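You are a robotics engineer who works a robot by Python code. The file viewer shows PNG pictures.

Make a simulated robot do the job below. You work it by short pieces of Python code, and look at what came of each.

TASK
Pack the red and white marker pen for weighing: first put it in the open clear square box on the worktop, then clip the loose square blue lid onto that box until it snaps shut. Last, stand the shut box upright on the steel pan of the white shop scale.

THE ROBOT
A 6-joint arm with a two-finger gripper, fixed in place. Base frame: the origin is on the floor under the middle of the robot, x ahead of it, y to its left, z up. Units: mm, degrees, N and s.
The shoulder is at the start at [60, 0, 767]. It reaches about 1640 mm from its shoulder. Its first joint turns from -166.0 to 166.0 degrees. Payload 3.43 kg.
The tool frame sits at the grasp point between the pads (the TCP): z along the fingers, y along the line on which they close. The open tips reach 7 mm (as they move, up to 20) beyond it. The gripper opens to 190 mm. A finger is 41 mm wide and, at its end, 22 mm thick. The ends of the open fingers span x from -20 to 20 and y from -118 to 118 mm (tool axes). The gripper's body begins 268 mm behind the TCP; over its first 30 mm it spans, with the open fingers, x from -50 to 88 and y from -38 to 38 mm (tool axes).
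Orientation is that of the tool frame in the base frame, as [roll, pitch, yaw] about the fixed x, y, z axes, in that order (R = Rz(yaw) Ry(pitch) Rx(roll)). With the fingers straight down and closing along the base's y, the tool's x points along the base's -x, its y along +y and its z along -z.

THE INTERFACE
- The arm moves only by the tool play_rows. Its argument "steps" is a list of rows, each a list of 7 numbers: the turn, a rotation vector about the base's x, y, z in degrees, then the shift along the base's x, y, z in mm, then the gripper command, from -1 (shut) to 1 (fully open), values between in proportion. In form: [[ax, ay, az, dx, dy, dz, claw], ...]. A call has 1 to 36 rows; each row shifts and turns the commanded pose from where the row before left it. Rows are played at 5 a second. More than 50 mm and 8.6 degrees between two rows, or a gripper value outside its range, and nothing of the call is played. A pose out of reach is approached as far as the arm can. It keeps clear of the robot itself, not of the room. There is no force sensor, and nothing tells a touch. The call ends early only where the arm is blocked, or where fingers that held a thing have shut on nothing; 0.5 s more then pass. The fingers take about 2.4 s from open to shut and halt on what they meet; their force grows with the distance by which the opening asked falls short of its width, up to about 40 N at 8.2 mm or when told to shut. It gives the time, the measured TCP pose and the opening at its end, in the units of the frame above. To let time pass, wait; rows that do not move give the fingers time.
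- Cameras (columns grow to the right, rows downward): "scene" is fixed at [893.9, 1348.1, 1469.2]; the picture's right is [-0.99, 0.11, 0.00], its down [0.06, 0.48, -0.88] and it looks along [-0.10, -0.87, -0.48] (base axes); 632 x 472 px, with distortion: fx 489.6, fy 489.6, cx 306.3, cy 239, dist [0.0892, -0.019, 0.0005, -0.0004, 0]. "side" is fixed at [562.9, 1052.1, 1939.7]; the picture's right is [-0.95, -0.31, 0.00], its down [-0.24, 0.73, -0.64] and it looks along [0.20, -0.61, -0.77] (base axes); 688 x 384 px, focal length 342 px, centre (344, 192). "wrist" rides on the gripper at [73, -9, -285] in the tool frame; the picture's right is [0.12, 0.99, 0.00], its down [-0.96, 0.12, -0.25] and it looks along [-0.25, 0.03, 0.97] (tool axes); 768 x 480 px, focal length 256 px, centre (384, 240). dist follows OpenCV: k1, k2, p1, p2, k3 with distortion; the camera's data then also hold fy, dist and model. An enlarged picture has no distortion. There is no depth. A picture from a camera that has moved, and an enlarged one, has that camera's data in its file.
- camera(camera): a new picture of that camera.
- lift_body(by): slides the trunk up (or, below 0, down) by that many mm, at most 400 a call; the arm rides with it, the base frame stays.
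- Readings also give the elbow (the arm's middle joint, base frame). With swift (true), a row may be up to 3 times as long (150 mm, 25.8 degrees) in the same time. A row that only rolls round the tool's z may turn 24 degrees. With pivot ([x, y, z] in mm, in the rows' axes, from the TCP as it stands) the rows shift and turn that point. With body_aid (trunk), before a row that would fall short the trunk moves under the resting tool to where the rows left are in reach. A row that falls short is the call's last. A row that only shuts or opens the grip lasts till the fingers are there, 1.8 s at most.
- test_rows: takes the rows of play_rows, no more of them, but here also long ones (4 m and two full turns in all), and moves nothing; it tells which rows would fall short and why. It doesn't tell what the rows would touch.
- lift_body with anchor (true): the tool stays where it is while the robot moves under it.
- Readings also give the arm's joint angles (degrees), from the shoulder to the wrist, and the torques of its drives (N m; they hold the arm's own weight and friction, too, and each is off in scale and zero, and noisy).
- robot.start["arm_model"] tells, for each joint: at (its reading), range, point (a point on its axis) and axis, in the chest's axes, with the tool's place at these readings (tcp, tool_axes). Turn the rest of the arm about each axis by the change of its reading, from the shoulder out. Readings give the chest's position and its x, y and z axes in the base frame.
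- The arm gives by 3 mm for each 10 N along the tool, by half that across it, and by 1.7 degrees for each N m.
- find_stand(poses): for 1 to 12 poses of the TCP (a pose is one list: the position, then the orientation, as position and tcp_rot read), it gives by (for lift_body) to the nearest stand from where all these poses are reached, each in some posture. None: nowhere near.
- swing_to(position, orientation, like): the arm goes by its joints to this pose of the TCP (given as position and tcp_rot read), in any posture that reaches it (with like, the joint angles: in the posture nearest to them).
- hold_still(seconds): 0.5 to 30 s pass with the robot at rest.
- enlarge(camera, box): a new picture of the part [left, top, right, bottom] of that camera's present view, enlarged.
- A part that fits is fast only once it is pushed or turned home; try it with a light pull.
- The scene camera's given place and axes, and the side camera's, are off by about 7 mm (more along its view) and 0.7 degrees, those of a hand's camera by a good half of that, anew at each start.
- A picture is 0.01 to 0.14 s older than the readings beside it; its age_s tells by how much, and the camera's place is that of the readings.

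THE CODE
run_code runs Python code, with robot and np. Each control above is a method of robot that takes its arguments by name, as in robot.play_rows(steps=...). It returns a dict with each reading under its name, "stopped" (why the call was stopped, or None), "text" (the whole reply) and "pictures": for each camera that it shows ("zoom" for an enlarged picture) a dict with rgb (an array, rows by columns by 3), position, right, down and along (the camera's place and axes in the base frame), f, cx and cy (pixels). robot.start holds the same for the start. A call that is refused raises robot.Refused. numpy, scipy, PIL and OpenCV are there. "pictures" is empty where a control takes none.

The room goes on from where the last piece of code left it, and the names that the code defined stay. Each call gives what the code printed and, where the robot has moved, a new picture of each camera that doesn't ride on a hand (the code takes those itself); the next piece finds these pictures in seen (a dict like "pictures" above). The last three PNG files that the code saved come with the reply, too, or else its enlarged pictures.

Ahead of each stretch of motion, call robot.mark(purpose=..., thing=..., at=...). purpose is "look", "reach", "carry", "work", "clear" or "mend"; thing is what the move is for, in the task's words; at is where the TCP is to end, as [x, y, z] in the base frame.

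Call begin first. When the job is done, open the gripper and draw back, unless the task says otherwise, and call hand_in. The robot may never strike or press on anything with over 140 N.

Request:
begin()

```text
The code runs in /workdir/runs/start0.
time_s: 0.0
position: [551.8, -500.7, 1192.4]
tcp_rot: [179.9, -0.1, 179.9]
width: 189.9
joint angles: [45.4, 13.7, 0.0, 63.0, 0.0, 103.3, -45.4]
joint torques: [-2.6, -42.12, -1.74, -20.26, -0.05, 0.18, -0.11]
elbow: [210.6, -151.7, 1442.9]
trunk travel left (down, up): [-142.0, 98.0]
chest position: [0.5, 0.2, 766.8]
chest axes: [[1.0, 0.0, 0.0], [0.0, 1.0, 0.0001], [0.0, -0.0001, 1.0]]
at 0 s; pictures: scene, side
```

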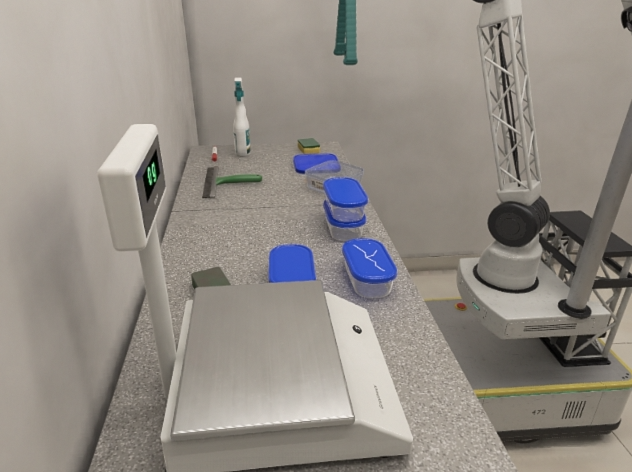

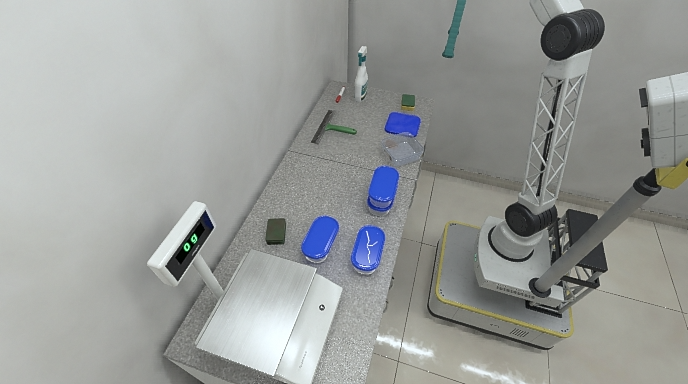

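```python
print(robot.start.keys())
print(robot.start['text'])
print(robot.start['arm_model'])
for k,v in robot.start['pictures'].items():
    print(k,{a:b for a,b in v.items() if a!='rgb'})
w=robot.camera(camera='wrist')
print(w['text'])
print({a:b for a,b in w['pictures']['wrist'].items() if a!='rgb'})
from PIL import Image
Image.fromarray(w['pictures']['wrist']['rgb']).save('w0.png')
z1=robot.enlarge(camera='scene',box=[270,120,400,220])
Image.fromarray(z1['pictures']['zoom']['rgb']).save('z1.png')
print({a:b for a,b in z1['pictures']['zoom'].items() if a!='rgb'})
z2=robot.enlarge(camera='side',box=[360,85,450,175])
Image.fromarray(z2['pictures']['zoom']['rgb']).save('z2.png')
```

```text
dict_keys(['stopped', 'text', 'time_s', 'position', 'tcp_rot', 'width', 'joint angles', 'joint torques', 'elbow', 'trunk travel left (down, up)', 'chest position', 'chest axes', 'pictures', 'arm_model'])
time_s: 0.0
position: [551.8, -500.7, 1192.4]
tcp_rot: [179.9, -0.1, 179.9]
width: 189.9
joint angles: [45.4, 13.7, 0.0, 63.0, 0.0, 103.3, -45.4]
joint torques: [-2.6, -42.12, -1.74, -20.26, -0.05, 0.18, -0.11]
elbow: [210.6, -151.7, 1442.9]
trunk travel left (down, up): [-142.0, 98.0]
chest position: [0.5, 0.2, 766.8]
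chest axes: [[1.0, 0.0, 0.0], [0.0, 1.0, 0.0001], [0.0, -0.0001, 1.0]]
{'at': [45.36, 13.7, 0.0, 63.04, -0.01, 103.26, -45.36], 'range': [[-164.0, 164.0], [-84.0, 118.0], [0.0, 0.0], [2.0, 147.0], [-164.0, 164.0], [-115.0, 115.0], [-172.0, 172.0]], 'point': [[60.0, 0.1, -214.3], [60.0, 0.1, 0.1], [95.3, -35.7, 206.3], [210.2, -152.0, 676.3], [314.7, -257.7, 760.3], [553.0, -499.0, 840.2], [552.9, -499.1, 770.2]], 'axis': [[0.0, -0.0001, -1.0], [0.7115, 0.7027, -0.0001], [0.0, 0.0, 0.0], [0.7115, 0.7027, -0.0001], [0.6839, -0.6925, 0.2295], [0.7115, 0.7026, -0.0001], [0.0, -0.0002, -1.0]], 'slides': [False, False, False, False, False, False, False], 'tcp': [552.9, -499.1, 425.2], 'tool_axes': [[-1.0, 0.0, 0.0], [0.0, 1.0, -0.0002], [0.0, -0.0002, -1.0]]}
scene {'position': array([ 893.9, 1348.1, 1469.2]), 'right': array([-0.9934,  0.1147,  0.    ]), 'down': array([ 0.0553,  0.4792, -0.876 ]), 'along': array([-0.1004, -0.8702, -0.4823]), 'f': 489.6, 'cx': 306.3, 'cy': 239.0, 'fy': 489.6, 'dist': array([ 0.0892, -0.019 ,  0.0005, -0.0004,  0.    ]), 'model': 'radial', 'age_s': 0.022}
wrist {'position': array([ 479.8, -508.1, 1477.3]), 'right': array([-1.201e-01,  9.928e-01,  5.000e-04]), 'down': array([0.9616, 0.1161, 0.2484]), 'along': array([ 0.2465,  0.0302, -0.9686]), 'f': 255.5, 'cx': 384.0, 'cy': 240.0, 'age_s': 0.033}
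side {'position': array([ 562.9, 1052.1, 1939.7]), 'right': array([-0.9503, -0.3113,  0.    ]), 'down': array([-0.2398,  0.732 , -0.6377]), 'along': array([ 0.1985, -0.606 , -0.7703]), 'f': 341.5, 'cx': 344.0, 'cy': 192.0, 'age_s': 0.056}
taken
{'position': array([ 479.8, -508.1, 1477.3]), 'right': array([-1.201e-01,  9.928e-01,  5.000e-04]), 'down': array([0.9616, 0.1161, 0.2484]), 'along': array([ 0.2465,  0.0302, -0.9686]), 'f': 255.5, 'cx': 384.0, 'cy': 240.0, 'age_s': 0.033}
{'position': array([ 893.9, 1348.1, 1469.2]), 'right': array([-0.9934,  0.1147,  0.    ]), 'down': array([ 0.0553,  0.4792, -0.876 ]), 'along': array([-0.1004, -0.8702, -0.4823]), 'f': 2324.4, 'cx': 180.2, 'cy': 562.2, 'age_s': 0.022}
at 0 s; pictures: w0.png, z1.png, z2.png
```

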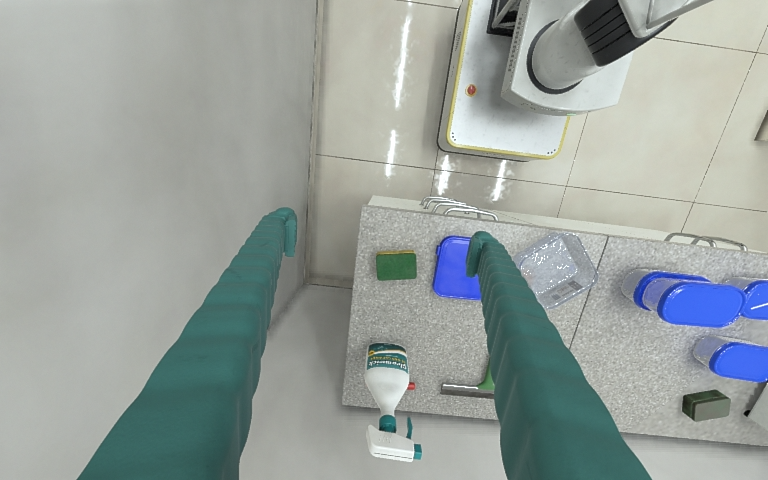

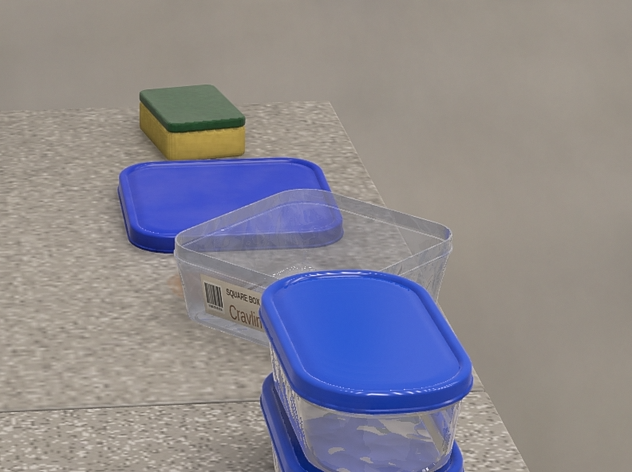

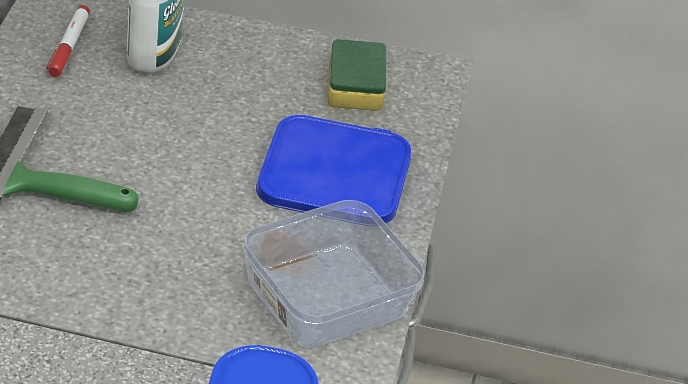

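```python
import cv2
from PIL import Image, ImageDraw
from scipy.spatial.transform import Rotation as Rot
P={}
def zoom(cam,box,name):
    z=robot.enlarge(camera=cam,box=box)['pictures']['zoom']
    P[name]=z
    Image.fromarray(z['rgb']).save(name+'.png')
    return z
def shot(cam,name):
    z=robot.camera(camera=cam)['pictures'][cam]
    P[name]=z
    Image.fromarray(z['rgb']).save(name+'.png')
    return z
def ray(c,u,v):
    if isinstance(c,str): c=P[c]
    if 'dist' in c and c['dist'] is not None:
        K=np.array([[c['f'],0,c['cx']],[0,c.get('fy',c['f']),c['cy']],[0,0,1]])
        x,y=cv2.undistortPoints(np.array([[[u,v]]],float),K,np.array(c['dist']))[0,0]
    else:
        x=(u-c['cx'])/c['f'];y=(v-c['cy'])/c['f']
    d=np.array(c['along'])+x*np.array(c['right'])+y*np.array(c['down'])
    return np.array(c['position'],float),d/np.linalg.norm(d)
def onz(c,u,v,z):
    o,d=ray(c,u,v);return o+d*(z-o[2])/d[2]
def tri(*obs):
    A=np.zeros((3,3));b=np.zeros(3);rs=[ray(*o) for o in obs]
    for o,d in rs:
        M=np.eye(3)-np.outer(d,d);A+=M;b+=M@o
    p=np.linalg.solve(A,b)
    return p.round(1),[round(float(np.linalg.norm(np.cross(p-o,d))),1) for o,d in rs]
def proj(c,p):
    if isinstance(c,str): c=P[c]
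    q=np.atleast_2d(p)-c['position']
    z=q@c['along'];x=q@c['right']/z;y=q@c['down']/z
    if 'dist' in c and c['dist'] is not None:
        k1,k2,p1,p2,k3=c['dist'];r2=x*x+y*y;s=1+k1*r2+k2*r2*r2+k3*r2**3
        x,y=x*s+2*p1*x*y+p2*(r2+2*x*x),y*s+p1*(r2+2*y*y)+2*p2*x*y
    return np.stack([c['cx']+c['f']*x,c['cy']+c['f']*y],1)
P['z1']=z1['pictures']['zoom'];P['z2']=z2['pictures']['zoom'];P['w0']=w['pictures']['wrist']
zoom('wrist',[420,215,620,340],'wz1')
zoom('scene',[185,125,285,200],'z3')
zoom('side',[310,70,390,115],'z4')
```

```text
at 0 s; pictures: wz1.png, z3.png, z4.png
```

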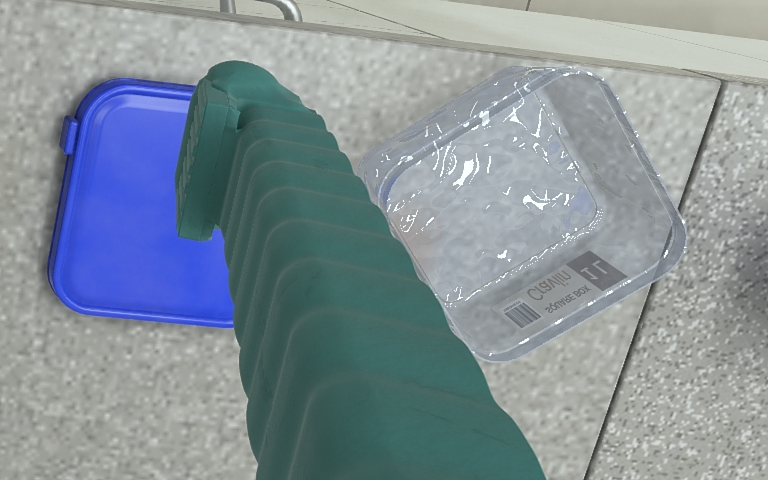

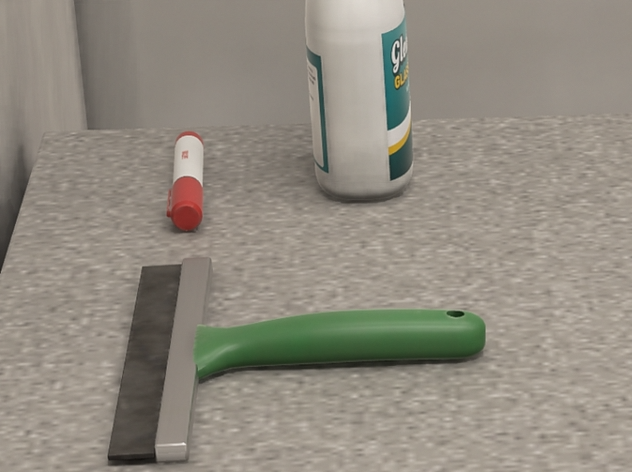

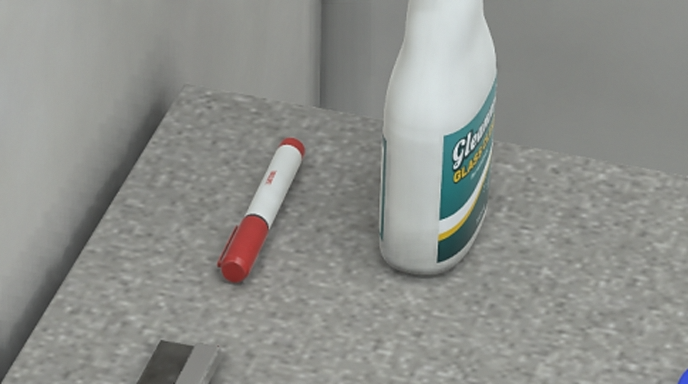

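```python
zoom('wrist',[330,335,520,470],'wz2')
zoom('wrist',[350,190,500,310],'wz3')
zoom('scene',[190,60,320,170],'z5')
```

```text
at 0 s; pictures: wz2.png, wz3.png, z5.png
```

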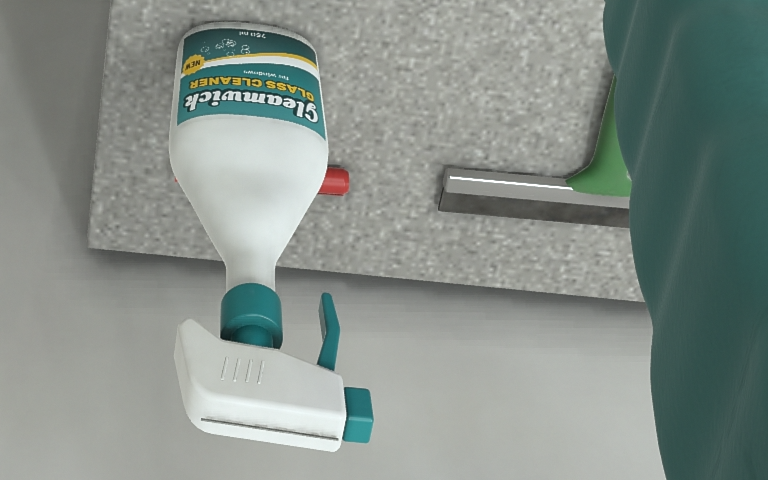

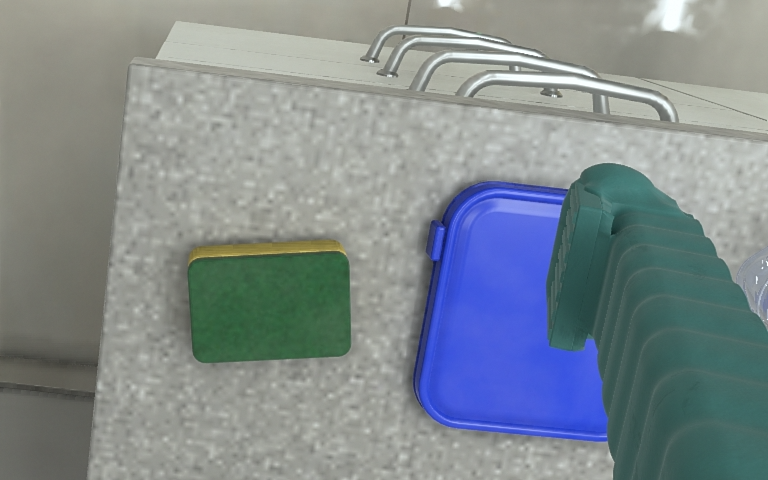

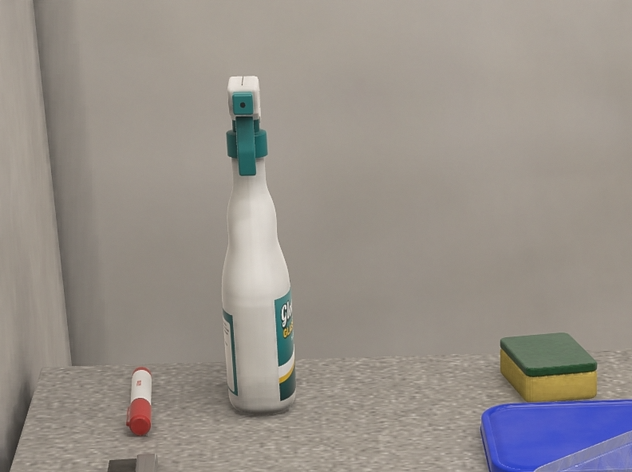

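```python
print('back corner',tri(('wz2',89,247),('z3',43,131),('z4',184,85)))
print('front corner',tri(('wz3',130,64),('z1',330,101),('z2',474,60)))
print('squeegee corner',tri(('wz2',439,210),('z3',142,266),('z4',162,341)))
print('pen cap end',tri(('wz2',349,182),('z3',186,216),('z4',233,270)))
print('pen other end',tri(('wz2',176,172),('z3',190,139),('z4',293,146)))
print('nozzle',tri(('wz2',372,415),('z5',243,104)))
print('sponge', tri(('wz3',351,355),('z1',165,124),('z2',331,85)))
print('sponge', tri(('wz3',190,260),('z1',210,85),('z2',385,43)))
for a,b in [('wz2','z3'),('wz2','z4')]:
    pts={'wz2':(89,247),'z3':(43,131),'z4':(184,85)}
    print(tri((a,*pts[a]),(b,*pts[b])))
zoom('scene',[150,260,430,470],'z6')
zoom('side',[180,230,380,384],'z7')
zoom('wrist',[600,230,768,450],'wz4')
```

```text
back corner (array([1143.9, -547.7,  866. ]), [5.4, 19.1, 17.2])
front corner (array([ 561.9, -550.7,  860.5]), [3.4, 15.5, 17.8])
squeegee corner (array([1063. , -270.9,  876.7]), [4.1, 16.2, 14.0])
pen cap end (array([1043.8, -347.4,  877.9]), [4.0, 17.2, 15.1])
pen other end (array([1049.3, -484.6,  878.1]), [5.1, 18.5, 16.2])
nozzle (array([ 932.6, -384.7, 1128.7]), [9.7, 9.7])
sponge (array([ 717.3, -396.8,  895.6]), [2.5, 12.8, 14.4])
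sponge (array([ 670.2, -501.5,  893.6]), [3.3, 14.4, 17.0])
(array([1131.7, -549.8,  868.9]), [9.6, 9.6])
(array([1162.8, -553.6,  857.4]), [3.0, 3.0])
at 0 s; pictures: z6.png, z7.png, wz4.png
```

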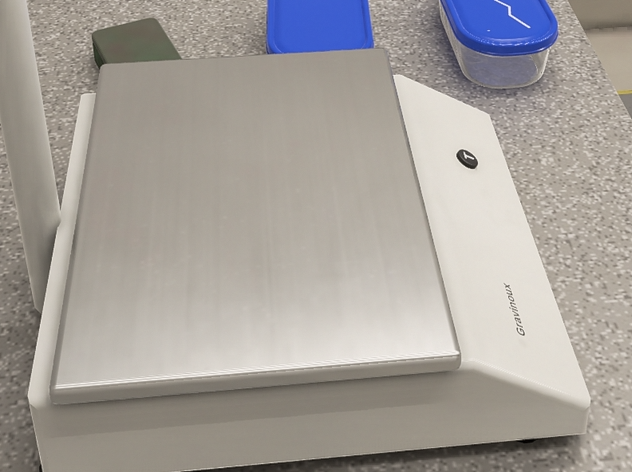

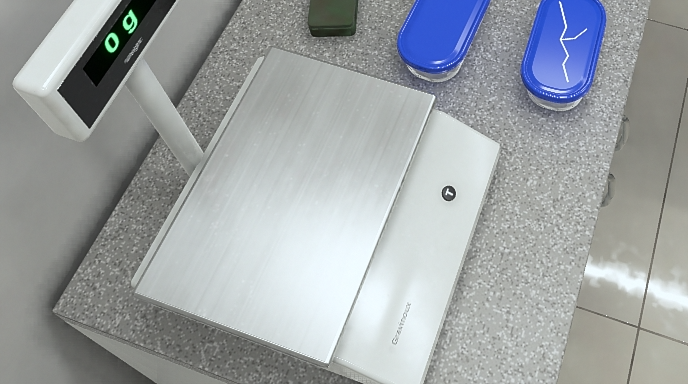

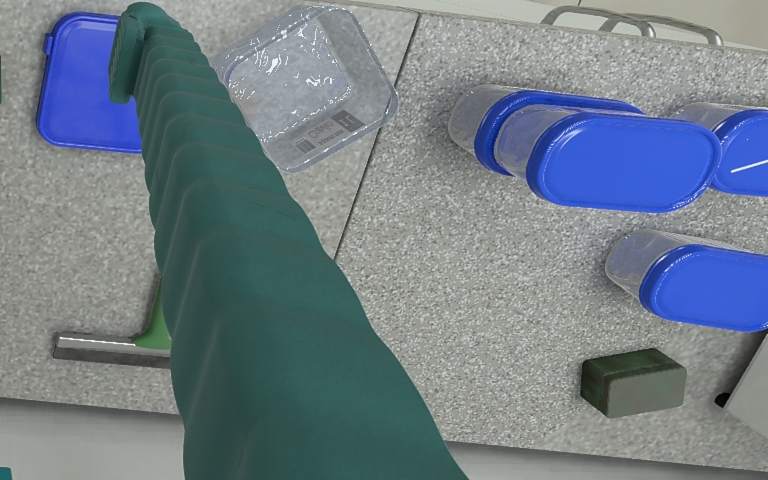

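```python
zoom('scene',[290,0,400,82],'g1')
zoom('side',[400,0,520,67],'g2')
zoom('wrist',[250,160,520,320],'g3')
```

```text
at 0 s; pictures: g1.png, g2.png, g3.png
```

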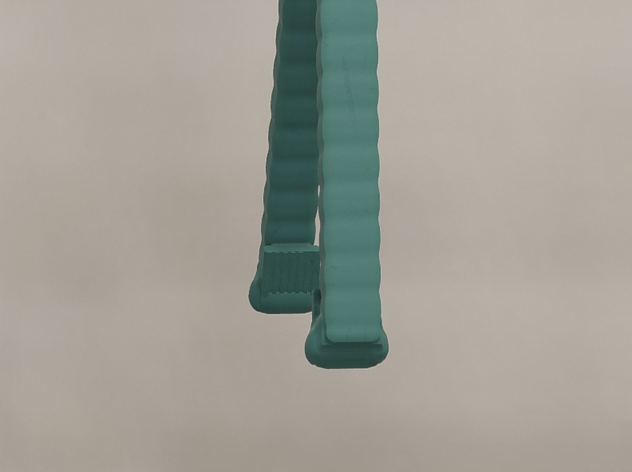

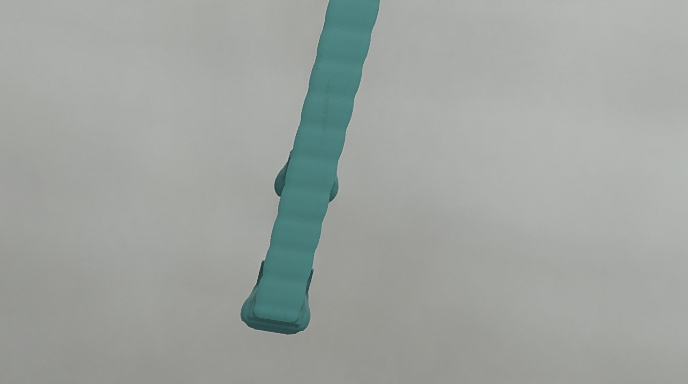

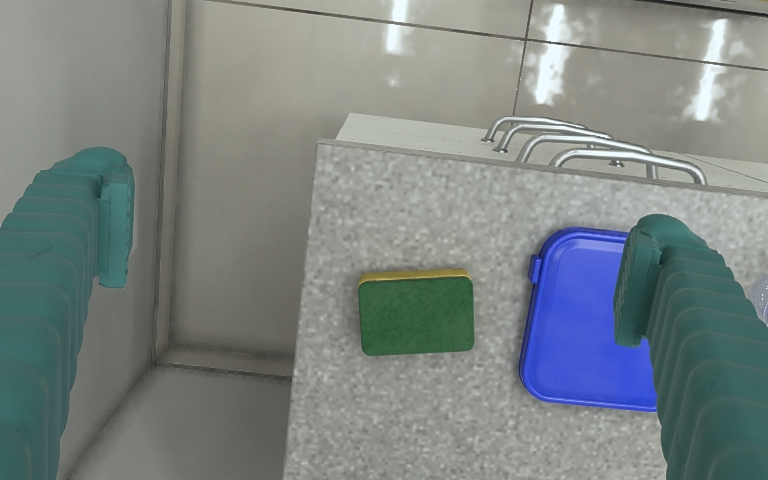

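```python
def Rm(rpy): return Rot.from_euler('xyz',rpy,degrees=True).as_matrix()
T0=np.array(robot.start['position']);R0=Rm(robot.start['tcp_rot'])
def overlay(name,pts,out,c=None,r=2,col=(255,0,0)):
    im=Image.fromarray(P[name]['rgb']).copy();d=ImageDraw.Draw(im)
    for u,v in proj(c if c is not None else name,np.array(pts,float)):
        d.ellipse([u-r,v-r,u+r,v+r],fill=col)
    im.save(out)
tp=[T0+R0@np.array([x,y,z]) for x in(-20,20) for y in(-118,-95,95,118) for z in (7,)]
for n in['g1','g2','g3']:
    overlay(n,tp,n+'o.png'); print(proj(n,np.array(tp)).round())
```

```text
[[237. 293.]
 [242. 298.]
 [293. 346.]
 [299. 352.]
 [296. 291.]
 [302. 297.]
 [359. 344.]
 [366. 351.]]
[[307. 188.]
 [304. 200.]
 [274. 315.]
 [270. 330.]
 [357. 195.]
 [354. 208.]
 [328. 323.]
 [324. 339.]]
[[ 90. 247.]
 [146. 253.]
 [594. 306.]
 [647. 312.]
 [ 93. 152.]
 [150. 158.]
 [613. 215.]
 [668. 221.]]
at 0 s; pictures: g1o.png, g2o.png, g3o.png
```

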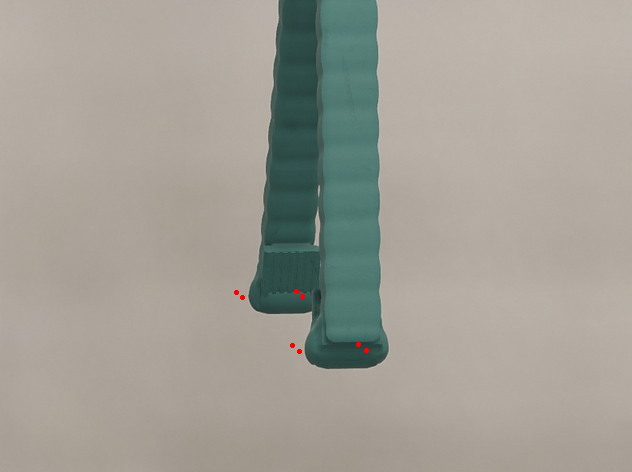

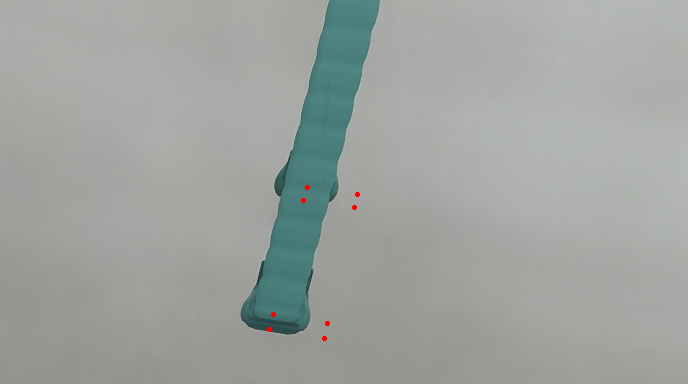

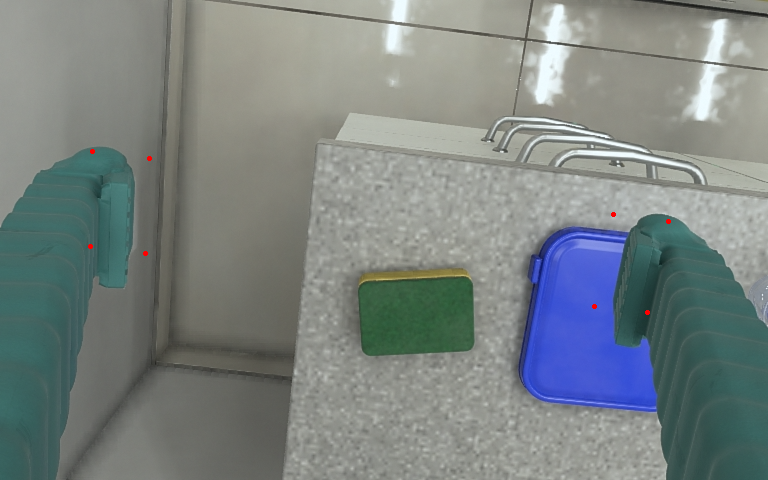

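```python
from scipy.optimize import least_squares
def camkind(c):
    p=np.array(c['position'])
    if np.linalg.norm(p-[893.9,1348.1,1469.2])<1: return 0
    if np.linalg.norm(p-[562.9,1052.1,1939.7])<1: return 1
    return 2
CAL=np.zeros((3,6))
def corr(c,cal=None,extra=None):
    if isinstance(c,str): c=P[c]
    cal=CAL if cal is None else cal
    e=cal[camkind(c)]
    M=np.stack([c['right'],c['down'],c['along']],1)
    U,_,Vt=np.linalg.svd(M);M=U@Vt
    M2=M@Rot.from_rotvec(np.radians(e[3:])).as_matrix()
    o={k:v for k,v in c.items()}
    o['position']=np.array(c['position'])+M@e[:3]
    if extra is not None:
        o['position']=o['position']+extra[:3]
        M2=Rot.from_rotvec(np.radians(extra[3:])).as_matrix()@M2
    o['right'],o['down'],o['along']=M2.T
    return o
OBS={
'backc':[('wz2',89,247),('z3',43,131),('z4',184,85)],
'frontc':[('wz3',130,64),('z1',330,101),('z2',474,60)],
'sq':[('wz2',439,210),('z3',142,266),('z4',162,341)],
'cap':[('wz2',349,182),('z3',186,216),('z4',233,270)],
'noz':[('wz2',372,415),('z5',243,104)],
'pan1':[('z6',101,64),('z7',272,47)],
'pan2':[('z6',386,48),('z7',436,96)],
'pan3':[('z6',460,354),('z7',330,363)],
'pan4':[('z6',51,388),('z7',135,291)],
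'T':[('z6',468,157),('z7',449,193)],
}
FING=[('g1',1,346.5,349,T0,R0),('g1',-1,286.5,296,T0,R0),('g2',1,276,316,T0,R0),('g2',-1,306.5,187,T0,R0)]
def ba():
    names=list(OBS)
    x0=np.concatenate([np.zeros(18),[107,-3]]+[tri(*OBS[n])[0] for n in names])
    def res(x):
        cal=x[:18].reshape(3,6);a,b=x[18:20];pts=x[20:].reshape(-1,3)
        r=[(cal/np.array([[4,4,7,.4,.4,.4]]*2+[[2.3,2.3,4,.25,.25,.25]])).ravel(),[(a-110)/5,(b+3)/4]]
        cs={}
        for n,p in zip(names,pts):
            for im,u,v in OBS[n]:
                if im not in cs: cs[im]=corr(im,cal)
                r.append((proj(cs[im],p)[0]-[u,v])/2.0)
        for im,s,u,v,T,R in FING:
            r.append((proj(corr(im,cal),T+R@np.array([0,s*a,b]))[0]-[u,v])/2.0)
        d=dict(zip(names,pts))
        r.append([(d['backc'][2]-d['frontc'][2])/1.]+[(d['pan1'][2]-d[k][2])/1. for k in('pan2','pan3','pan4')])
        return np.concatenate(r)
    s=least_squares(res,x0)
    print('cost',s.cost,s.x[:18].reshape(3,6).round(2),s.x[18:20])
    for n,p in zip(names,s.x[20:].reshape(-1,3)): print(n,p.round(1))
    return s.x[:18].reshape(3,6)
CAL=ba()
def tric(*obs): return tri(*[(corr(a),u,v) for a,u,v in obs])
def onzc(a,u,v,z): return onz(corr(a),u,v,z).round(1)
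print('pen other end',tric(('wz2',176,172),('z3',190,139),('z4',293,146)))
zoom('wrist',[255,195,335,270],'f1')
zoom('wrist',[445,220,525,290],'f2')
zoom('side',[130,0,480,384],'z8')
```

```text
cost 4.623881572318359 [[ 0.09 -1.3  -4.89  0.28 -0.27 -0.24]
 [ 0.33 -0.45  0.62  0.08  0.64  0.21]
 [ 0.54 -0.4   3.66  0.09  0.05 -0.03]] [107.69092696  -4.81856564]
backc [1136.9 -549.7  871.7]
frontc [ 557.1 -550.7  871.5]
sq [1056.9 -275.8  881.4]
cap [1037.5 -351.6  883.2]
noz [ 937.5 -385.1 1132.3]
pan1 [1011.3  604.   975.9]
pan2 [784.8 605.1 976. ]
pan3 [784.8 917.5 975.6]
pan4 [1011.   917.1  975.8]
T [734.9 702.5 938.8]
pen other end (array([1042.5, -487.1,  884.3]), [0.5, 0.5, 0.4])
at 0 s; pictures: f1.png, f2.png, z8.png
```

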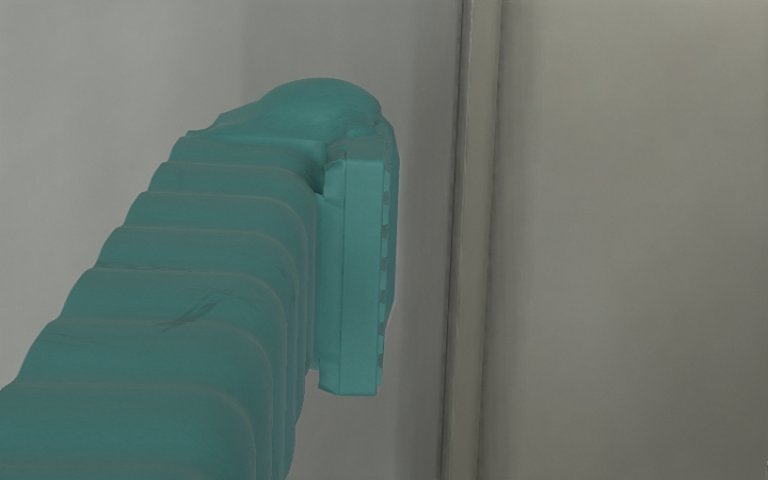

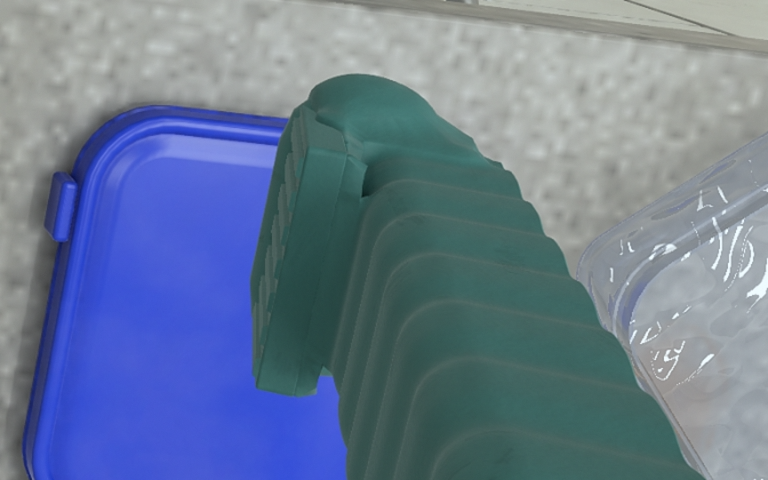

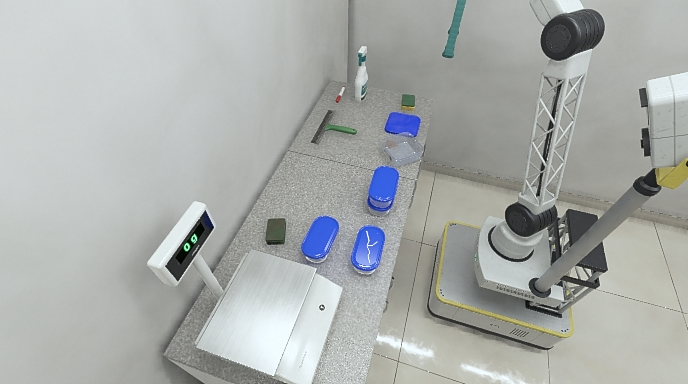

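```python
def up(name,box,s,out):
    im=Image.fromarray(P[name]['rgb']).crop(box)
    im=im.resize((im.width*s,im.height*s),Image.BICUBIC)
    c=dict(P[name]);c['rgb']=np.array(im);c['f']=c['f']*s
    c['cx']=(c['cx']-box[0])*s;c['cy']=(c['cy']-box[1])*s
    P[out]=c;im.save(out+'.png')
zoom('scene',[285,142,375,209],'b1')
zoom('side',[362,130,442,175],'b2')
zoom('side',[362,102,442,147],'b3')
```

```text
at 0 s; pictures: b1.png, b2.png, b3.png
```

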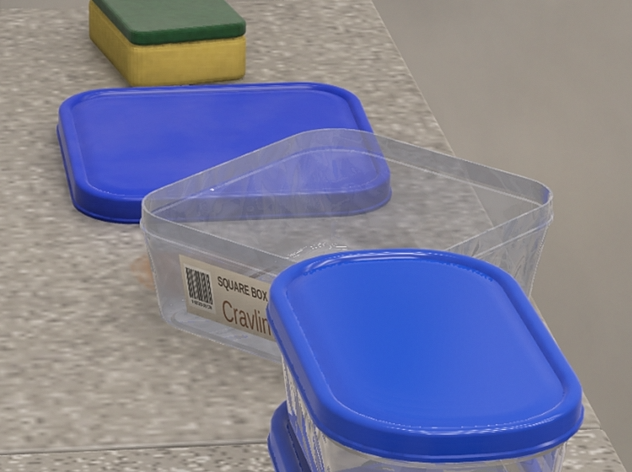

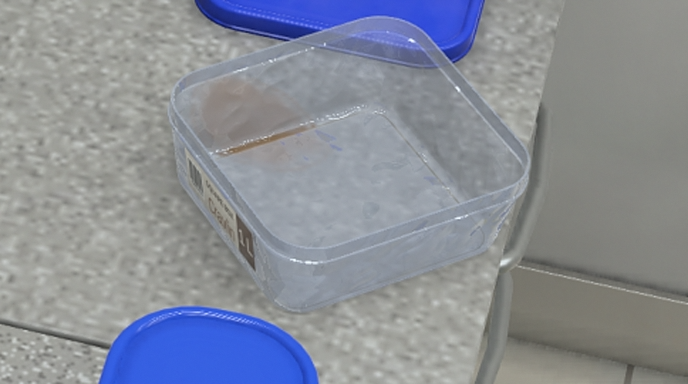

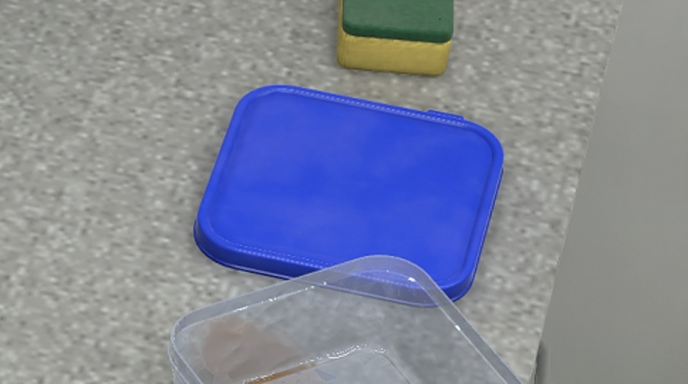

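```python
def rsq(cx,cy,z,yaw,a,r,b=None,n=12,m=10):
    b=a if b is None else b
    pts=[]
    cs=[(a/2-r,b/2-r),(-a/2+r,b/2-r),(-a/2+r,-b/2+r),(a/2-r,-b/2+r)]
    for k,(x,y) in enumerate(cs):
        arc=[(x+r*np.cos(t),y+r*np.sin(t)) for t in np.linspace(k*np.pi/2,(k+1)*np.pi/2,n)]
        x2,y2=cs[(k+1)%4];t=(k+1)*np.pi/2
        nx=np.array((x2+r*np.cos(t),y2+r*np.sin(t)))
        pts+=arc+[tuple(np.array(arc[-1])*(1-s)+nx*s) for s in np.linspace(0,1,m+2)[1:-1]]
    pts=np.array(pts);t=np.radians(yaw);Q=np.array([[np.cos(t),-np.sin(t)],[np.sin(t),np.cos(t)]])
    pts=pts@Q.T+[cx,cy]
    return np.c_[pts,np.full(len(pts),z)]
def sdf(p,cx,cy,yaw,a,r,b=None):
    b=a if b is None else b
    t=np.radians(yaw);Q=np.array([[np.cos(t),-np.sin(t)],[np.sin(t),np.cos(t)]])
    q=np.abs((np.atleast_2d(p)[:,:2]-[cx,cy])@Q)-[a/2-r,b/2-r]
    return np.linalg.norm(np.maximum(q,0),axis=1)+np.minimum(q.max(1),0)-r
def fitsq(obs,x0,fix={}):
    rs=[ray(corr(im),u,v) for im,pts in obs.items() for u,v in pts]
    O=np.array([r[0] for r in rs]);D=np.array([r[1] for r in rs])
    def res(x):
        p=O+D*((x[2]-O[:,2])/D[:,2])[:,None]
        return np.r_[sdf(p,x[0],x[1],x[3],x[4],x[5]),[(x[k]-v)*100 for k,v in fix.items()]]
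    s=least_squares(res,x0,loss='soft_l1')
    print(s.x.round(2),'rms',np.sqrt(np.mean(s.fun**2)).round(2));return s.x
boxobs={'b1':[(143,200),(160,186),(220,164),(290,137),(335,128),(380,136),(450,157),(520,175),(551,192),(500,226),(450,248),(200,231),(260,250)],
'b2':[(171,98),(190,73),(250,53),(330,28),(380,16),(420,30),(470,85),(515,137),(529,165),(505,190),(420,217),(340,243),(300,249),(262,228),(215,165)],
'wz1':[(375,148),(440,107),(510,68),(560,66),(605,85),(645,152),(687,235),(670,272),(600,311),(520,356),(480,358)]}
BX=fitsq(boxobs,[650,-110,935,35,150,25])
lidobs={'b1':[(60,110),(90,90),(200,86),(320,83),(355,95)],
'b3':[(240,103),(275,85),(350,98),(470,122),(502,150),(220,155)],
'wz1':[(115,79),(185,86),(80,108),(64,200),(56,275),(90,315),(220,326)]}
LD=fitsq(lidobs,[690,-280,886,0,155,27])
overlay('b2',rsq(*BX),'o1.png',c=corr('b2'),r=1)
overlay('b1',np.r_[rsq(*LD),rsq(*BX),rsq(LD[0],LD[1],872,*LD[3:])],'o2.png',c=corr('b1'),r=1)
overlay('wz1',np.r_[rsq(*LD),rsq(*BX)],'o3.png',c=corr('wz1'),r=1)
```

```text
[647.58 -83.48 927.11  42.37 147.36  28.17] rms 6.59
[ 677.67 -275.51  889.14    1.1   154.83   20.28] rms 1.53
at 0 s; pictures: o1.png, o2.png, o3.png
```

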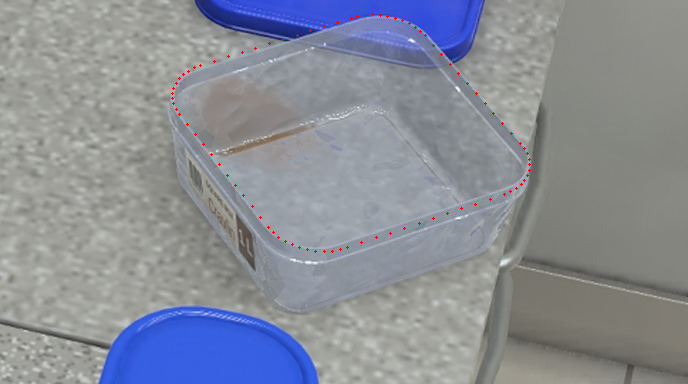

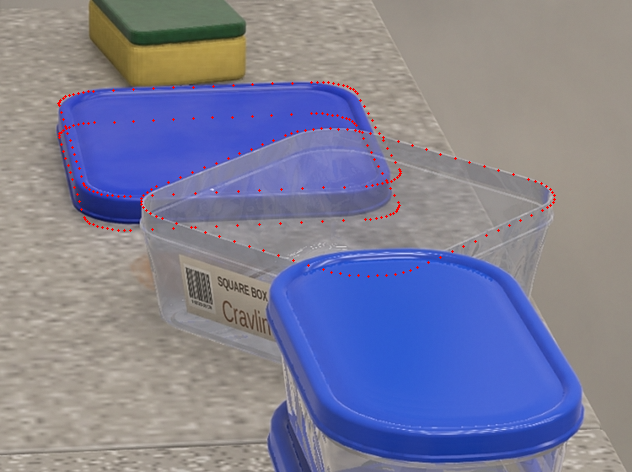

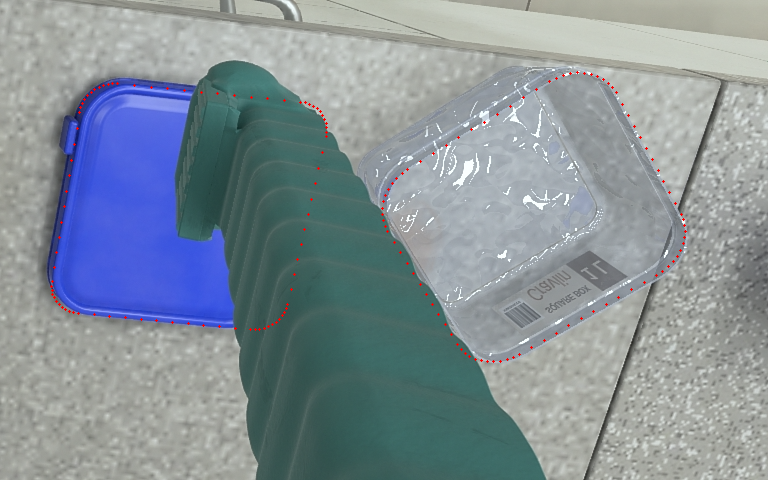

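```python
boxobs['wz1']=boxobs['wz1'][4:]
BX=fitsq(boxobs,BX)
# wall corner
o1,d1=ray(corr('z3'),87,125);o2,d2=ray(corr('z4'),321,100)
t=np.linalg.solve(np.c_[d1[:2],-d2[:2]],(o2-o1)[:2]);print('wall corner',o1+d1*t[0])
print('floor corner',onzc('g3',168,345,0))
print('bottle top',[ (lambda o,d:(o+d*(-400-o[1])/d[1]).round())(*ray(corr('z5'),u,v)) for u,v in[(229,78),(259,78)]])
print('bottle body',[ (lambda o,d:(o+d*(-430-o[1])/d[1]).round())(*ray(corr('z5'),u,v)) for u,v in[(222,300),(291,300),(229,395)]])
print('stack base',onzc('wz4',450,120,872),onzc('wz4',470,88,872),onzc('wz4',462,150,872))

CMD={'p':np.array(robot.start['position'],float),'R':Rm(robot.start['tcp_rot'])}
def claw(w): return float(np.clip(w/190*2-1,-1,1))
from scipy.interpolate import CubicSpline, PchipInterpolator
def plan(way,rpy,w0,w1,n,wspan=(0,1),rspan=(0,1),p0=None,Rs=None):
    p0=CMD['p'] if p0 is None else p0;Rs=CMD['R'] if Rs is None else Rs
    W=np.array([p0]+list(way),float)
    d=np.r_[0,np.cumsum(np.linalg.norm(np.diff(W,axis=0),axis=1))];d/=max(d[-1],1e-9)
    if d[-1]==0: d=np.linspace(0,1,len(W))
    sp=PchipInterpolator(d,W)
    t=np.linspace(0,1,n+1);s=0.25*t+0.75*(3*t**2-2*t**3)
    pts=sp(s)
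    R1=Rm(rpy) if np.ndim(rpy)==1 else rpy
    rv=np.degrees(Rot.from_matrix(R1@Rs.T).as_rotvec())
    tr=np.clip((t-rspan[0])/(rspan[1]-rspan[0]),0,1);sr=0.5*tr+0.5*(3*tr**2-2*tr**3)
    ws=w0+(w1-w0)*np.clip((t-wspan[0])/(wspan[1]-wspan[0]),0,1)
    rows=[[*map(float,rv*(sr[i+1]-sr[i])),*map(float,pts[i+1]-pts[i]),claw(ws[i+1])] for i in range(n)]
    A=np.array(rows);print('max step',np.linalg.norm(A[:,3:6],axis=1).max().round(1),np.linalg.norm(A[:,:3],axis=1).max().round(1))
    return rows,pts
LOG=[]
def play(rows,**k):
    r=robot.play_rows(steps=rows,**k)
    for x in rows:
        CMD['p']=CMD['p']+np.array(x[3:6]);CMD['R']=Rot.from_rotvec(np.radians(x[:3])).as_matrix()@CMD['R']
    print(r['text']);print('stopped',r['stopped'],'cmd',CMD['p'].round(1));LOG.append(r);return r
rows,pts=plan([[880,-445,1235],[1000,-424,1225],[1040,-419,1180]],[180,0,92],190,55,18,wspan=(0,.8),rspan=(0,.85))
print(pts.round())
print(robot.test_rows(steps=rows+[[0,0,0,0,0,-290,0]])['text'])
print(robot.find_stand(poses=[[1040,-419,890,180,0,92],[648,-83,890,180,0,132],[678,-276,885,180,0,91],[898,761,1000,180,0,180],[898,761,1200,180,0,180]])['text'])
```

```text
[648.23 -81.88 928.21  42.09 144.81  25.22] rms 1.65
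wall corner [1149.19364049 -901.49692737  764.87707395]
floor corner [1142.2 -891.8    0. ]
bottle top [array([ 947., -400., 1149.]), array([ 924., -400., 1149.])]
bottle body [array([ 966., -430.,  963.]), array([ 908., -430.,  961.]), array([ 966., -430.,  880.])]
stack base [676.6 128.4 872. ] [635.5 137.3 872. ] [712.  155.9 872. ]
max step 39.3 7.2
[[ 552. -501. 1192.]
 [ 562. -499. 1195.]
 [ 579. -496. 1200.]
 [ 601. -493. 1205.]
 [ 628. -488. 1211.]
 [ 658. -483. 1217.]
 [ 692. -477. 1222.]
 [ 729. -471. 1227.]
 [ 766. -465. 1231.]
 [ 805. -458. 1233.]
 [ 844. -451. 1235.]
 [ 882. -445. 1235.]
 [ 920. -438. 1234.]
 [ 956. -431. 1231.]
 [ 986. -426. 1228.]
 [1008. -423. 1222.]
 [1023. -421. 1206.]
 [1034. -420. 1190.]
 [1040. -419. 1180.]]
would fall short: row 7, 8, 9, 10, 11, 12, 13, 14, 15, 16, 17, 18, 19 (row 7: joint 5 at its end (1 is at the shoulder); short by 13.0 mm and 2.0 degrees; another posture of the arm reaches the last pose; with body_aid the robot looks for a place from which the rows are in reach)
by: None
at 0 s; pictures: scene, side
```

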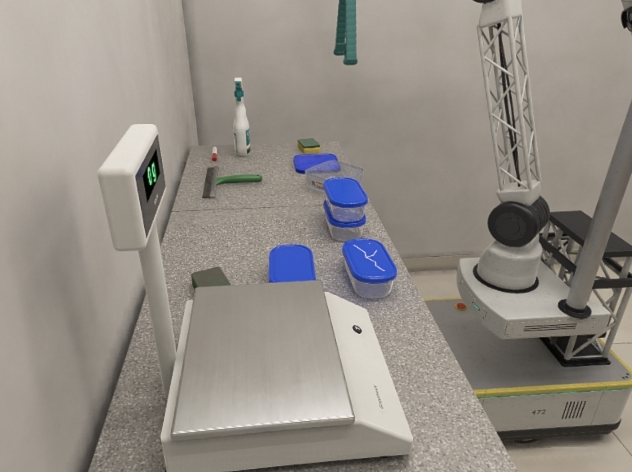

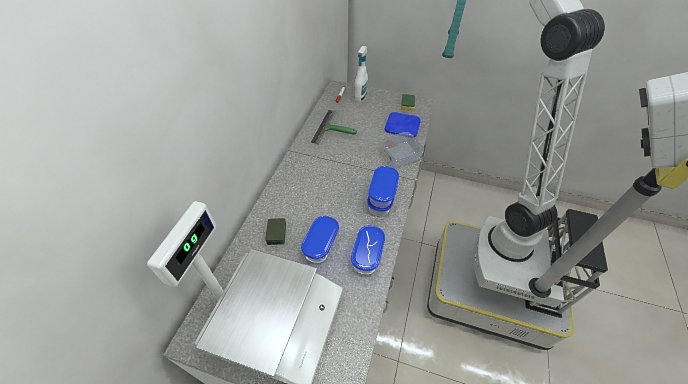

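```python
AM=robot.start['arm_model']
JI=[0,1,3,4,5,6]
LO=np.array([AM['range'][i][0] for i in JI]);HI=np.array([AM['range'][i][1] for i in JI]);Q0=np.array([AM['at'][i] for i in JI])
def fk(q,h=766.8,allp=False):
    R=np.eye(3);t=np.zeros(3);ps=[]
    for k,i in enumerate(JI):
        a=np.array(AM['axis'][i]);a/=np.linalg.norm(a);p=np.array(AM['point'][i])
        ps.append(R@p+t+[.5,.2,h])
        Ri=Rot.from_rotvec(a*np.radians(q[k]-Q0[k])).as_matrix()
        t=t+R@(p-Ri@p);R=R@Ri
    out=(R@np.array(AM['tcp'])+t+[.5,.2,h],R@np.array(AM['tool_axes']).T)
    return out+(np.array(ps),) if allp else out
def ik(p,R,h=766.8,q0=None):
    if np.ndim(R)==1:R=Rm(R)
    q0=Q0 if q0 is None else q0
    def f(q):
        a,b=fk(q,h);return np.r_[a-p,300*Rot.from_matrix(b@R.T).as_rotvec()]
    s=least_squares(f,np.clip(q0,LO+.01,HI-.01),bounds=(LO,HI))
    return s.x.round(1),round(float(np.linalg.norm(s.fun)),1)
def ori(yaw,tilt=0,side=0):
    # tilt about tool y; tilt>0: fingers point toward tool +x
    return Rm([180,0,yaw])@Rot.from_euler('y',tilt,degrees=True).as_matrix()@Rot.from_euler('x',side,degrees=True).as_matrix()
for h in(767,815,860):
    print('h',h)
    for tilt in(0,-10,-20):
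        for p in([1040,-419,892],[1040,-419,960],[1040,-380,1000],[1020,-280,1020]):
            print(tilt,p,*ik(np.array(p),ori(92,tilt),h))
print(ori(92,-20)[:,2])
for h in(767,860):
  for yaw in(180,222):
    for tilt in(-15,-25,-35):
        for p in([898,761,1015],[880,740,1080]):
            print(h,yaw,tilt,p,*ik(np.array(p),ori(yaw,tilt),h))
```

```text
h 767
0 [1040, -419, 892] [23.2 48.6 34.6 -0.  96.8 64.8] 0.0
0 [1040, -419, 960] [ 23.2  56.4   9.2  -0.  114.2  64.8] 1.8
0 [1040, -380, 1000] [ 21.2  53.9  10.   -0.  115.   66.8] 6.9
0 [1020, -280, 1020] [ 16.3  43.2  31.   -0.  105.8  71.7] 0.0
-10 [1040, -419, 892] [19.6 44.  45.  -9.3 87.4 68.6] 0.0
-10 [1040, -419, 960] [19.6 46.2 32.7 -9.4 97.3 66.9] 0.0
-10 [1040, -380, 1000] [ 17.5  46.5  27.4  -9.7 102.6  68.1] 0.0
-10 [1020, -280, 1020] [12.3 39.4 39.6 -9.8 98.4 74.1] 0.0
-20 [1040, -419, 892] [ 15.9  40.8  53.3 -19.3  80.1  74.5] 0.0
-20 [1040, -419, 960] [ 15.9  41.7  44.1 -19.   88.   71.7] 0.0
-20 [1040, -380, 1000] [ 13.7  41.4  40.  -19.2  92.8  72.3] 0.0
-20 [1020, -280, 1020] [  8.3  36.6  47.1 -19.7  92.4  78.2] 0.0
h 815
0 [1040, -419, 892] [23.2 47.4 42.6  0.  90.  64.8] 0.0
0 [1040, -419, 960] [ 23.2  49.6  30.3  -0.  100.2  64.8] 0.0
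0 [1040, -380, 1000] [ 21.2  49.1  26.7  -0.  104.3  66.8] 0.0
0 [1020, -280, 1020] [16.3 40.8 41.6  0.  97.6 71.7] 0.0
-10 [1040, -419, 892] [19.6 43.6 51.1 -9.4 81.7 69.5] 0.0
-10 [1040, -419, 960] [19.6 44.3 41.9 -9.3 90.  68.1] 0.0
-10 [1040, -380, 1000] [17.5 43.6 38.8 -9.4 94.1 69.5] 0.0
-10 [1020, -280, 1020] [12.3 37.8 48.1 -9.7 91.6 75.2] 0.0
-20 [1040, -419, 892] [ 15.9  41.   58.4 -19.7  75.2  76.3] 0.0
-20 [1040, -419, 960] [ 15.9  40.9  50.9 -19.2  82.3  73.7] 0.0
-20 [1040, -380, 1000] [ 13.7  40.2  47.9 -19.3  86.5  74.5] 0.0
-20 [1020, -280, 1020] [  8.3  35.8  54.1 -19.7  86.6  80.3] 0.0
h 860
0 [1040, -419, 892] [23.2 47.1 48.2  0.  84.7 64.8] 0.0
0 [1040, -419, 960] [23.2 47.8 39.1  0.  93.1 64.8] 0.0
0 [1040, -380, 1000] [21.2 46.6 37.2 -0.  96.2 66.8] 0.0
0 [1020, -280, 1020] [16.3 39.7 48.8  0.  91.5 71.7] 0.0
-10 [1040, -419, 892] [19.6 43.7 55.8 -9.5 77.  70.3] 0.0
-10 [1040, -419, 960] [19.6 43.7 48.3 -9.3 84.4 69.1] 0.0
-10 [1040, -380, 1000] [17.5 42.5 46.2 -9.4 88.  70.5] 0.0
-10 [1020, -280, 1020] [12.3 37.2 54.3 -9.7 86.  76.2] 0.0
-20 [1040, -419, 892] [ 15.9  41.5  62.4 -20.1  70.9  77.9] 0.0
-20 [1040, -419, 960] [ 15.9  40.9  56.  -19.5  77.5  75.4] 0.0
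-20 [1040, -380, 1000] [ 13.7  39.7  53.8 -19.4  81.4  76.3] 0.0
-20 [1020, -280, 1020] [  8.3  35.5  59.6 -19.9  81.7  82.1] 0.0
[ 0.01193633 -0.34181179 -0.93969262]
767 180 -15 [898, 761, 1015] [-46.2  54.4   9.2 -11.2 104.3  42.2] 8.6
767 180 -15 [880, 740, 1080] [-46.2  51.    9.2 -11.4 106.5  41.4] 16.4
767 180 -25 [898, 761, 1015] [-49.   42.3  38.1 -18.7  83.   48.5] 0.0
767 180 -25 [880, 740, 1080] [-49.   41.2  32.7 -18.6  89.1  46.4] 0.0
767 180 -35 [898, 761, 1015] [-51.8  36.1  54.2 -28.9  68.9  57.3] 0.0
767 180 -35 [880, 740, 1080] [-51.8  33.9  51.  -28.   73.7  54.7] 0.0
767 222 -15 [898, 761, 1015] [-42.3  47.1  25.1  -0.1  92.8   0.3] 0.0
767 222 -15 [880, 740, 1080] [-4.210e+01  5.050e+01  9.200e+00 -0.000e+00  1.051e+02  1.000e-01] 1.2
767 222 -25 [898, 761, 1015] [-42.3  35.2  51.9  -0.1  67.9   0.3] 0.0
767 222 -25 [880, 740, 1080] [-42.1  33.4  47.9  -0.   73.7   0.1] 0.0
767 222 -35 [898, 761, 1015] [-42.3  28.4  68.2  -0.2  48.4   0.4] 0.0
767 222 -35 [880, 740, 1080] [-42.1  26.   65.1  -0.1  53.9   0.1] 0.0
860 180 -15 [898, 761, 1015] [-46.2  47.2  35.7 -10.8  86.6  45.8] 0.0
860 180 -15 [880, 740, 1080] [-46.1  45.3  32.2 -10.8  91.9  44.7] 0.0
860 180 -25 [898, 761, 1015] [-49.   40.3  52.5 -19.7  71.3  52.7] 0.0
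860 180 -25 [880, 740, 1080] [-49.   37.7  50.3 -19.2  75.8  51. ] 0.0
860 180 -35 [898, 761, 1015] [-51.8  36.2  64.5 -31.4  59.9  63.1] 0.0
860 180 -35 [880, 740, 1080] [-51.8  33.1  63.  -30.1  63.9  60.5] 0.0
860 222 -15 [898, 761, 1015] [-42.3  42.6  45.3  -0.1  77.2   0.3] 0.0
860 222 -15 [880, 740, 1080] [-42.1  40.3  42.4  -0.   82.3   0.1] 0.0
860 222 -25 [898, 761, 1015] [-42.3  34.7  63.2  -0.1  57.1   0.3] 0.0
860 222 -25 [880, 740, 1080] [-42.1  31.9  61.1  -0.   62.    0.1] 0.0
860 222 -35 [898, 761, 1015] [-42.3  29.3  77.   -0.3  38.7   0.5] 0.0
860 222 -35 [880, 740, 1080] [-42.1  26.1  75.3  -0.1  43.6   0.1] 0.0
at 0 s; pictures: none, as the robot has not moved
```

```python
def check(rows,h=None):
    p=CMD['p'].copy();R=CMD['R'].copy();q=np.array((LOG[-1] if LOG else robot.start)['joint angles'])[JI]
    h=(LOG[-1] if LOG else robot.start)['chest position'][2] if h is None else h
    for x in rows:
        p=p+x[3:6];R=Rot.from_rotvec(np.radians(x[:3])).as_matrix()@R
        q,e=ik(p,R,h,q);print(p.round(),q,e,round((x[6]+1)*95))
rows,pts=plan([[760,-350,1125],[930,-285,1045],[1010,-292,1005],[1038,-335,970]],ori(92),190,55,20,wspan=(0,.75),rspan=(0,.85))
t=robot.test_rows(steps=rows);print(t['text'])
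check(rows)
if 'short' not in t['text']:
    robot.mark(purpose='reach',thing='red and white marker pen',at=[1040,-419,894])
    play(rows)
    shot('wrist','w1')
    zoom('scene',[130,0,350,190],'s1')
```

```text
max step 43.5 6.5
every row is in reach
[ 560. -493. 1190.] [ 44.6  13.8  63.1   0.  103.3 -41.5] 0.0 181
[ 573. -481. 1187.] [ 43.2  13.8  63.5   0.  102.9 -36.3] 0.0 172
[ 590. -466. 1183.] [ 41.4  13.9  63.8   0.  102.4 -29.9] 0.0 163
[ 611. -448. 1177.] [ 39.2  14.1  64.2   0.  101.8 -22.6] 0.0 154
[ 636. -428. 1169.] [ 36.7  14.6  64.4   0.  101.1 -14.5] 0.0 145
[ 664. -408. 1160.] [ 34.1  15.4  64.3   0.  100.4  -5.9] 0.0 136
[ 694. -388. 1150.] [31.5 16.5 63.9  0.  99.7  2.9] 0.0 127
[ 726. -368. 1138.] [29.  17.9 63.1  0.  99.1 11.8] 0.0 118
[ 760. -350. 1125.] [26.6 19.7 61.8  0.  98.6 20.7] 0.0 109
[ 795. -332. 1110.] [24.3 21.7 60.3  0.  98.1 29.4] 0.0 100
[ 831. -313. 1094.] [22.2 23.9 58.5  0.  97.6 37.8] 0.0 91
[ 867. -298. 1076.] [20.3 26.4 56.3  0.  97.3 45.6] 0.0 82
[ 902. -288. 1059.] [18.9 29.2 53.4  0.  97.4 52.6] 0.0 73
[ 935. -285. 1043.] [18.1 32.4 49.6  0.  98.  58.5] 0.0 64
[ 970. -287. 1027.] [17.5 36.2 44.2  0.  99.6 63.6] 0.0 55
[ 998. -290. 1013.] [ 17.2  39.7  39.    0.  101.3  67.8] 0.0 55
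[1016. -295.  999.] [ 17.2  42.1  35.9  -0.  102.1  70.8] 0.0 55
[1028. -309.  987.] [ 17.8  44.1  33.2  -0.  102.8  70.2] 0.0 55
[1035. -325.  977.] [ 18.4  45.6  31.1  -0.  103.3  69.6] 0.0 55
[1038. -335.  970.] [ 18.9  46.5  30.   -0.  103.5  69.1] 0.0 55
time_s: 4.5
position: [1039.9, -332.2, 969.7]
tcp_rot: [-179.8, 0.1, 92.2]
width: 55.2
joint angles: [18.7, 47.0, 0.0, 29.0, -0.2, 104.1, 68.9]
joint torques: [-2.57, -81.01, -1.9, -21.29, -0.12, 0.3, -0.09]
elbow: [582.5, -175.5, 1217.4]
joints allow a turn about the tool's z of: [100.0, -240.0]
trunk travel left (down, up): [-142.0, 98.0]
chest position: [0.6, 0.2, 766.8]
chest axes: [[1.0, 0.0001, -0.0001], [-0.0001, 1.0, 0.0001], [0.0001, -0.0001, 1.0]]
stopped None cmd [1038. -335.  970.]
at 5 s; pictures: scene, side, w1.png, s1.png
```

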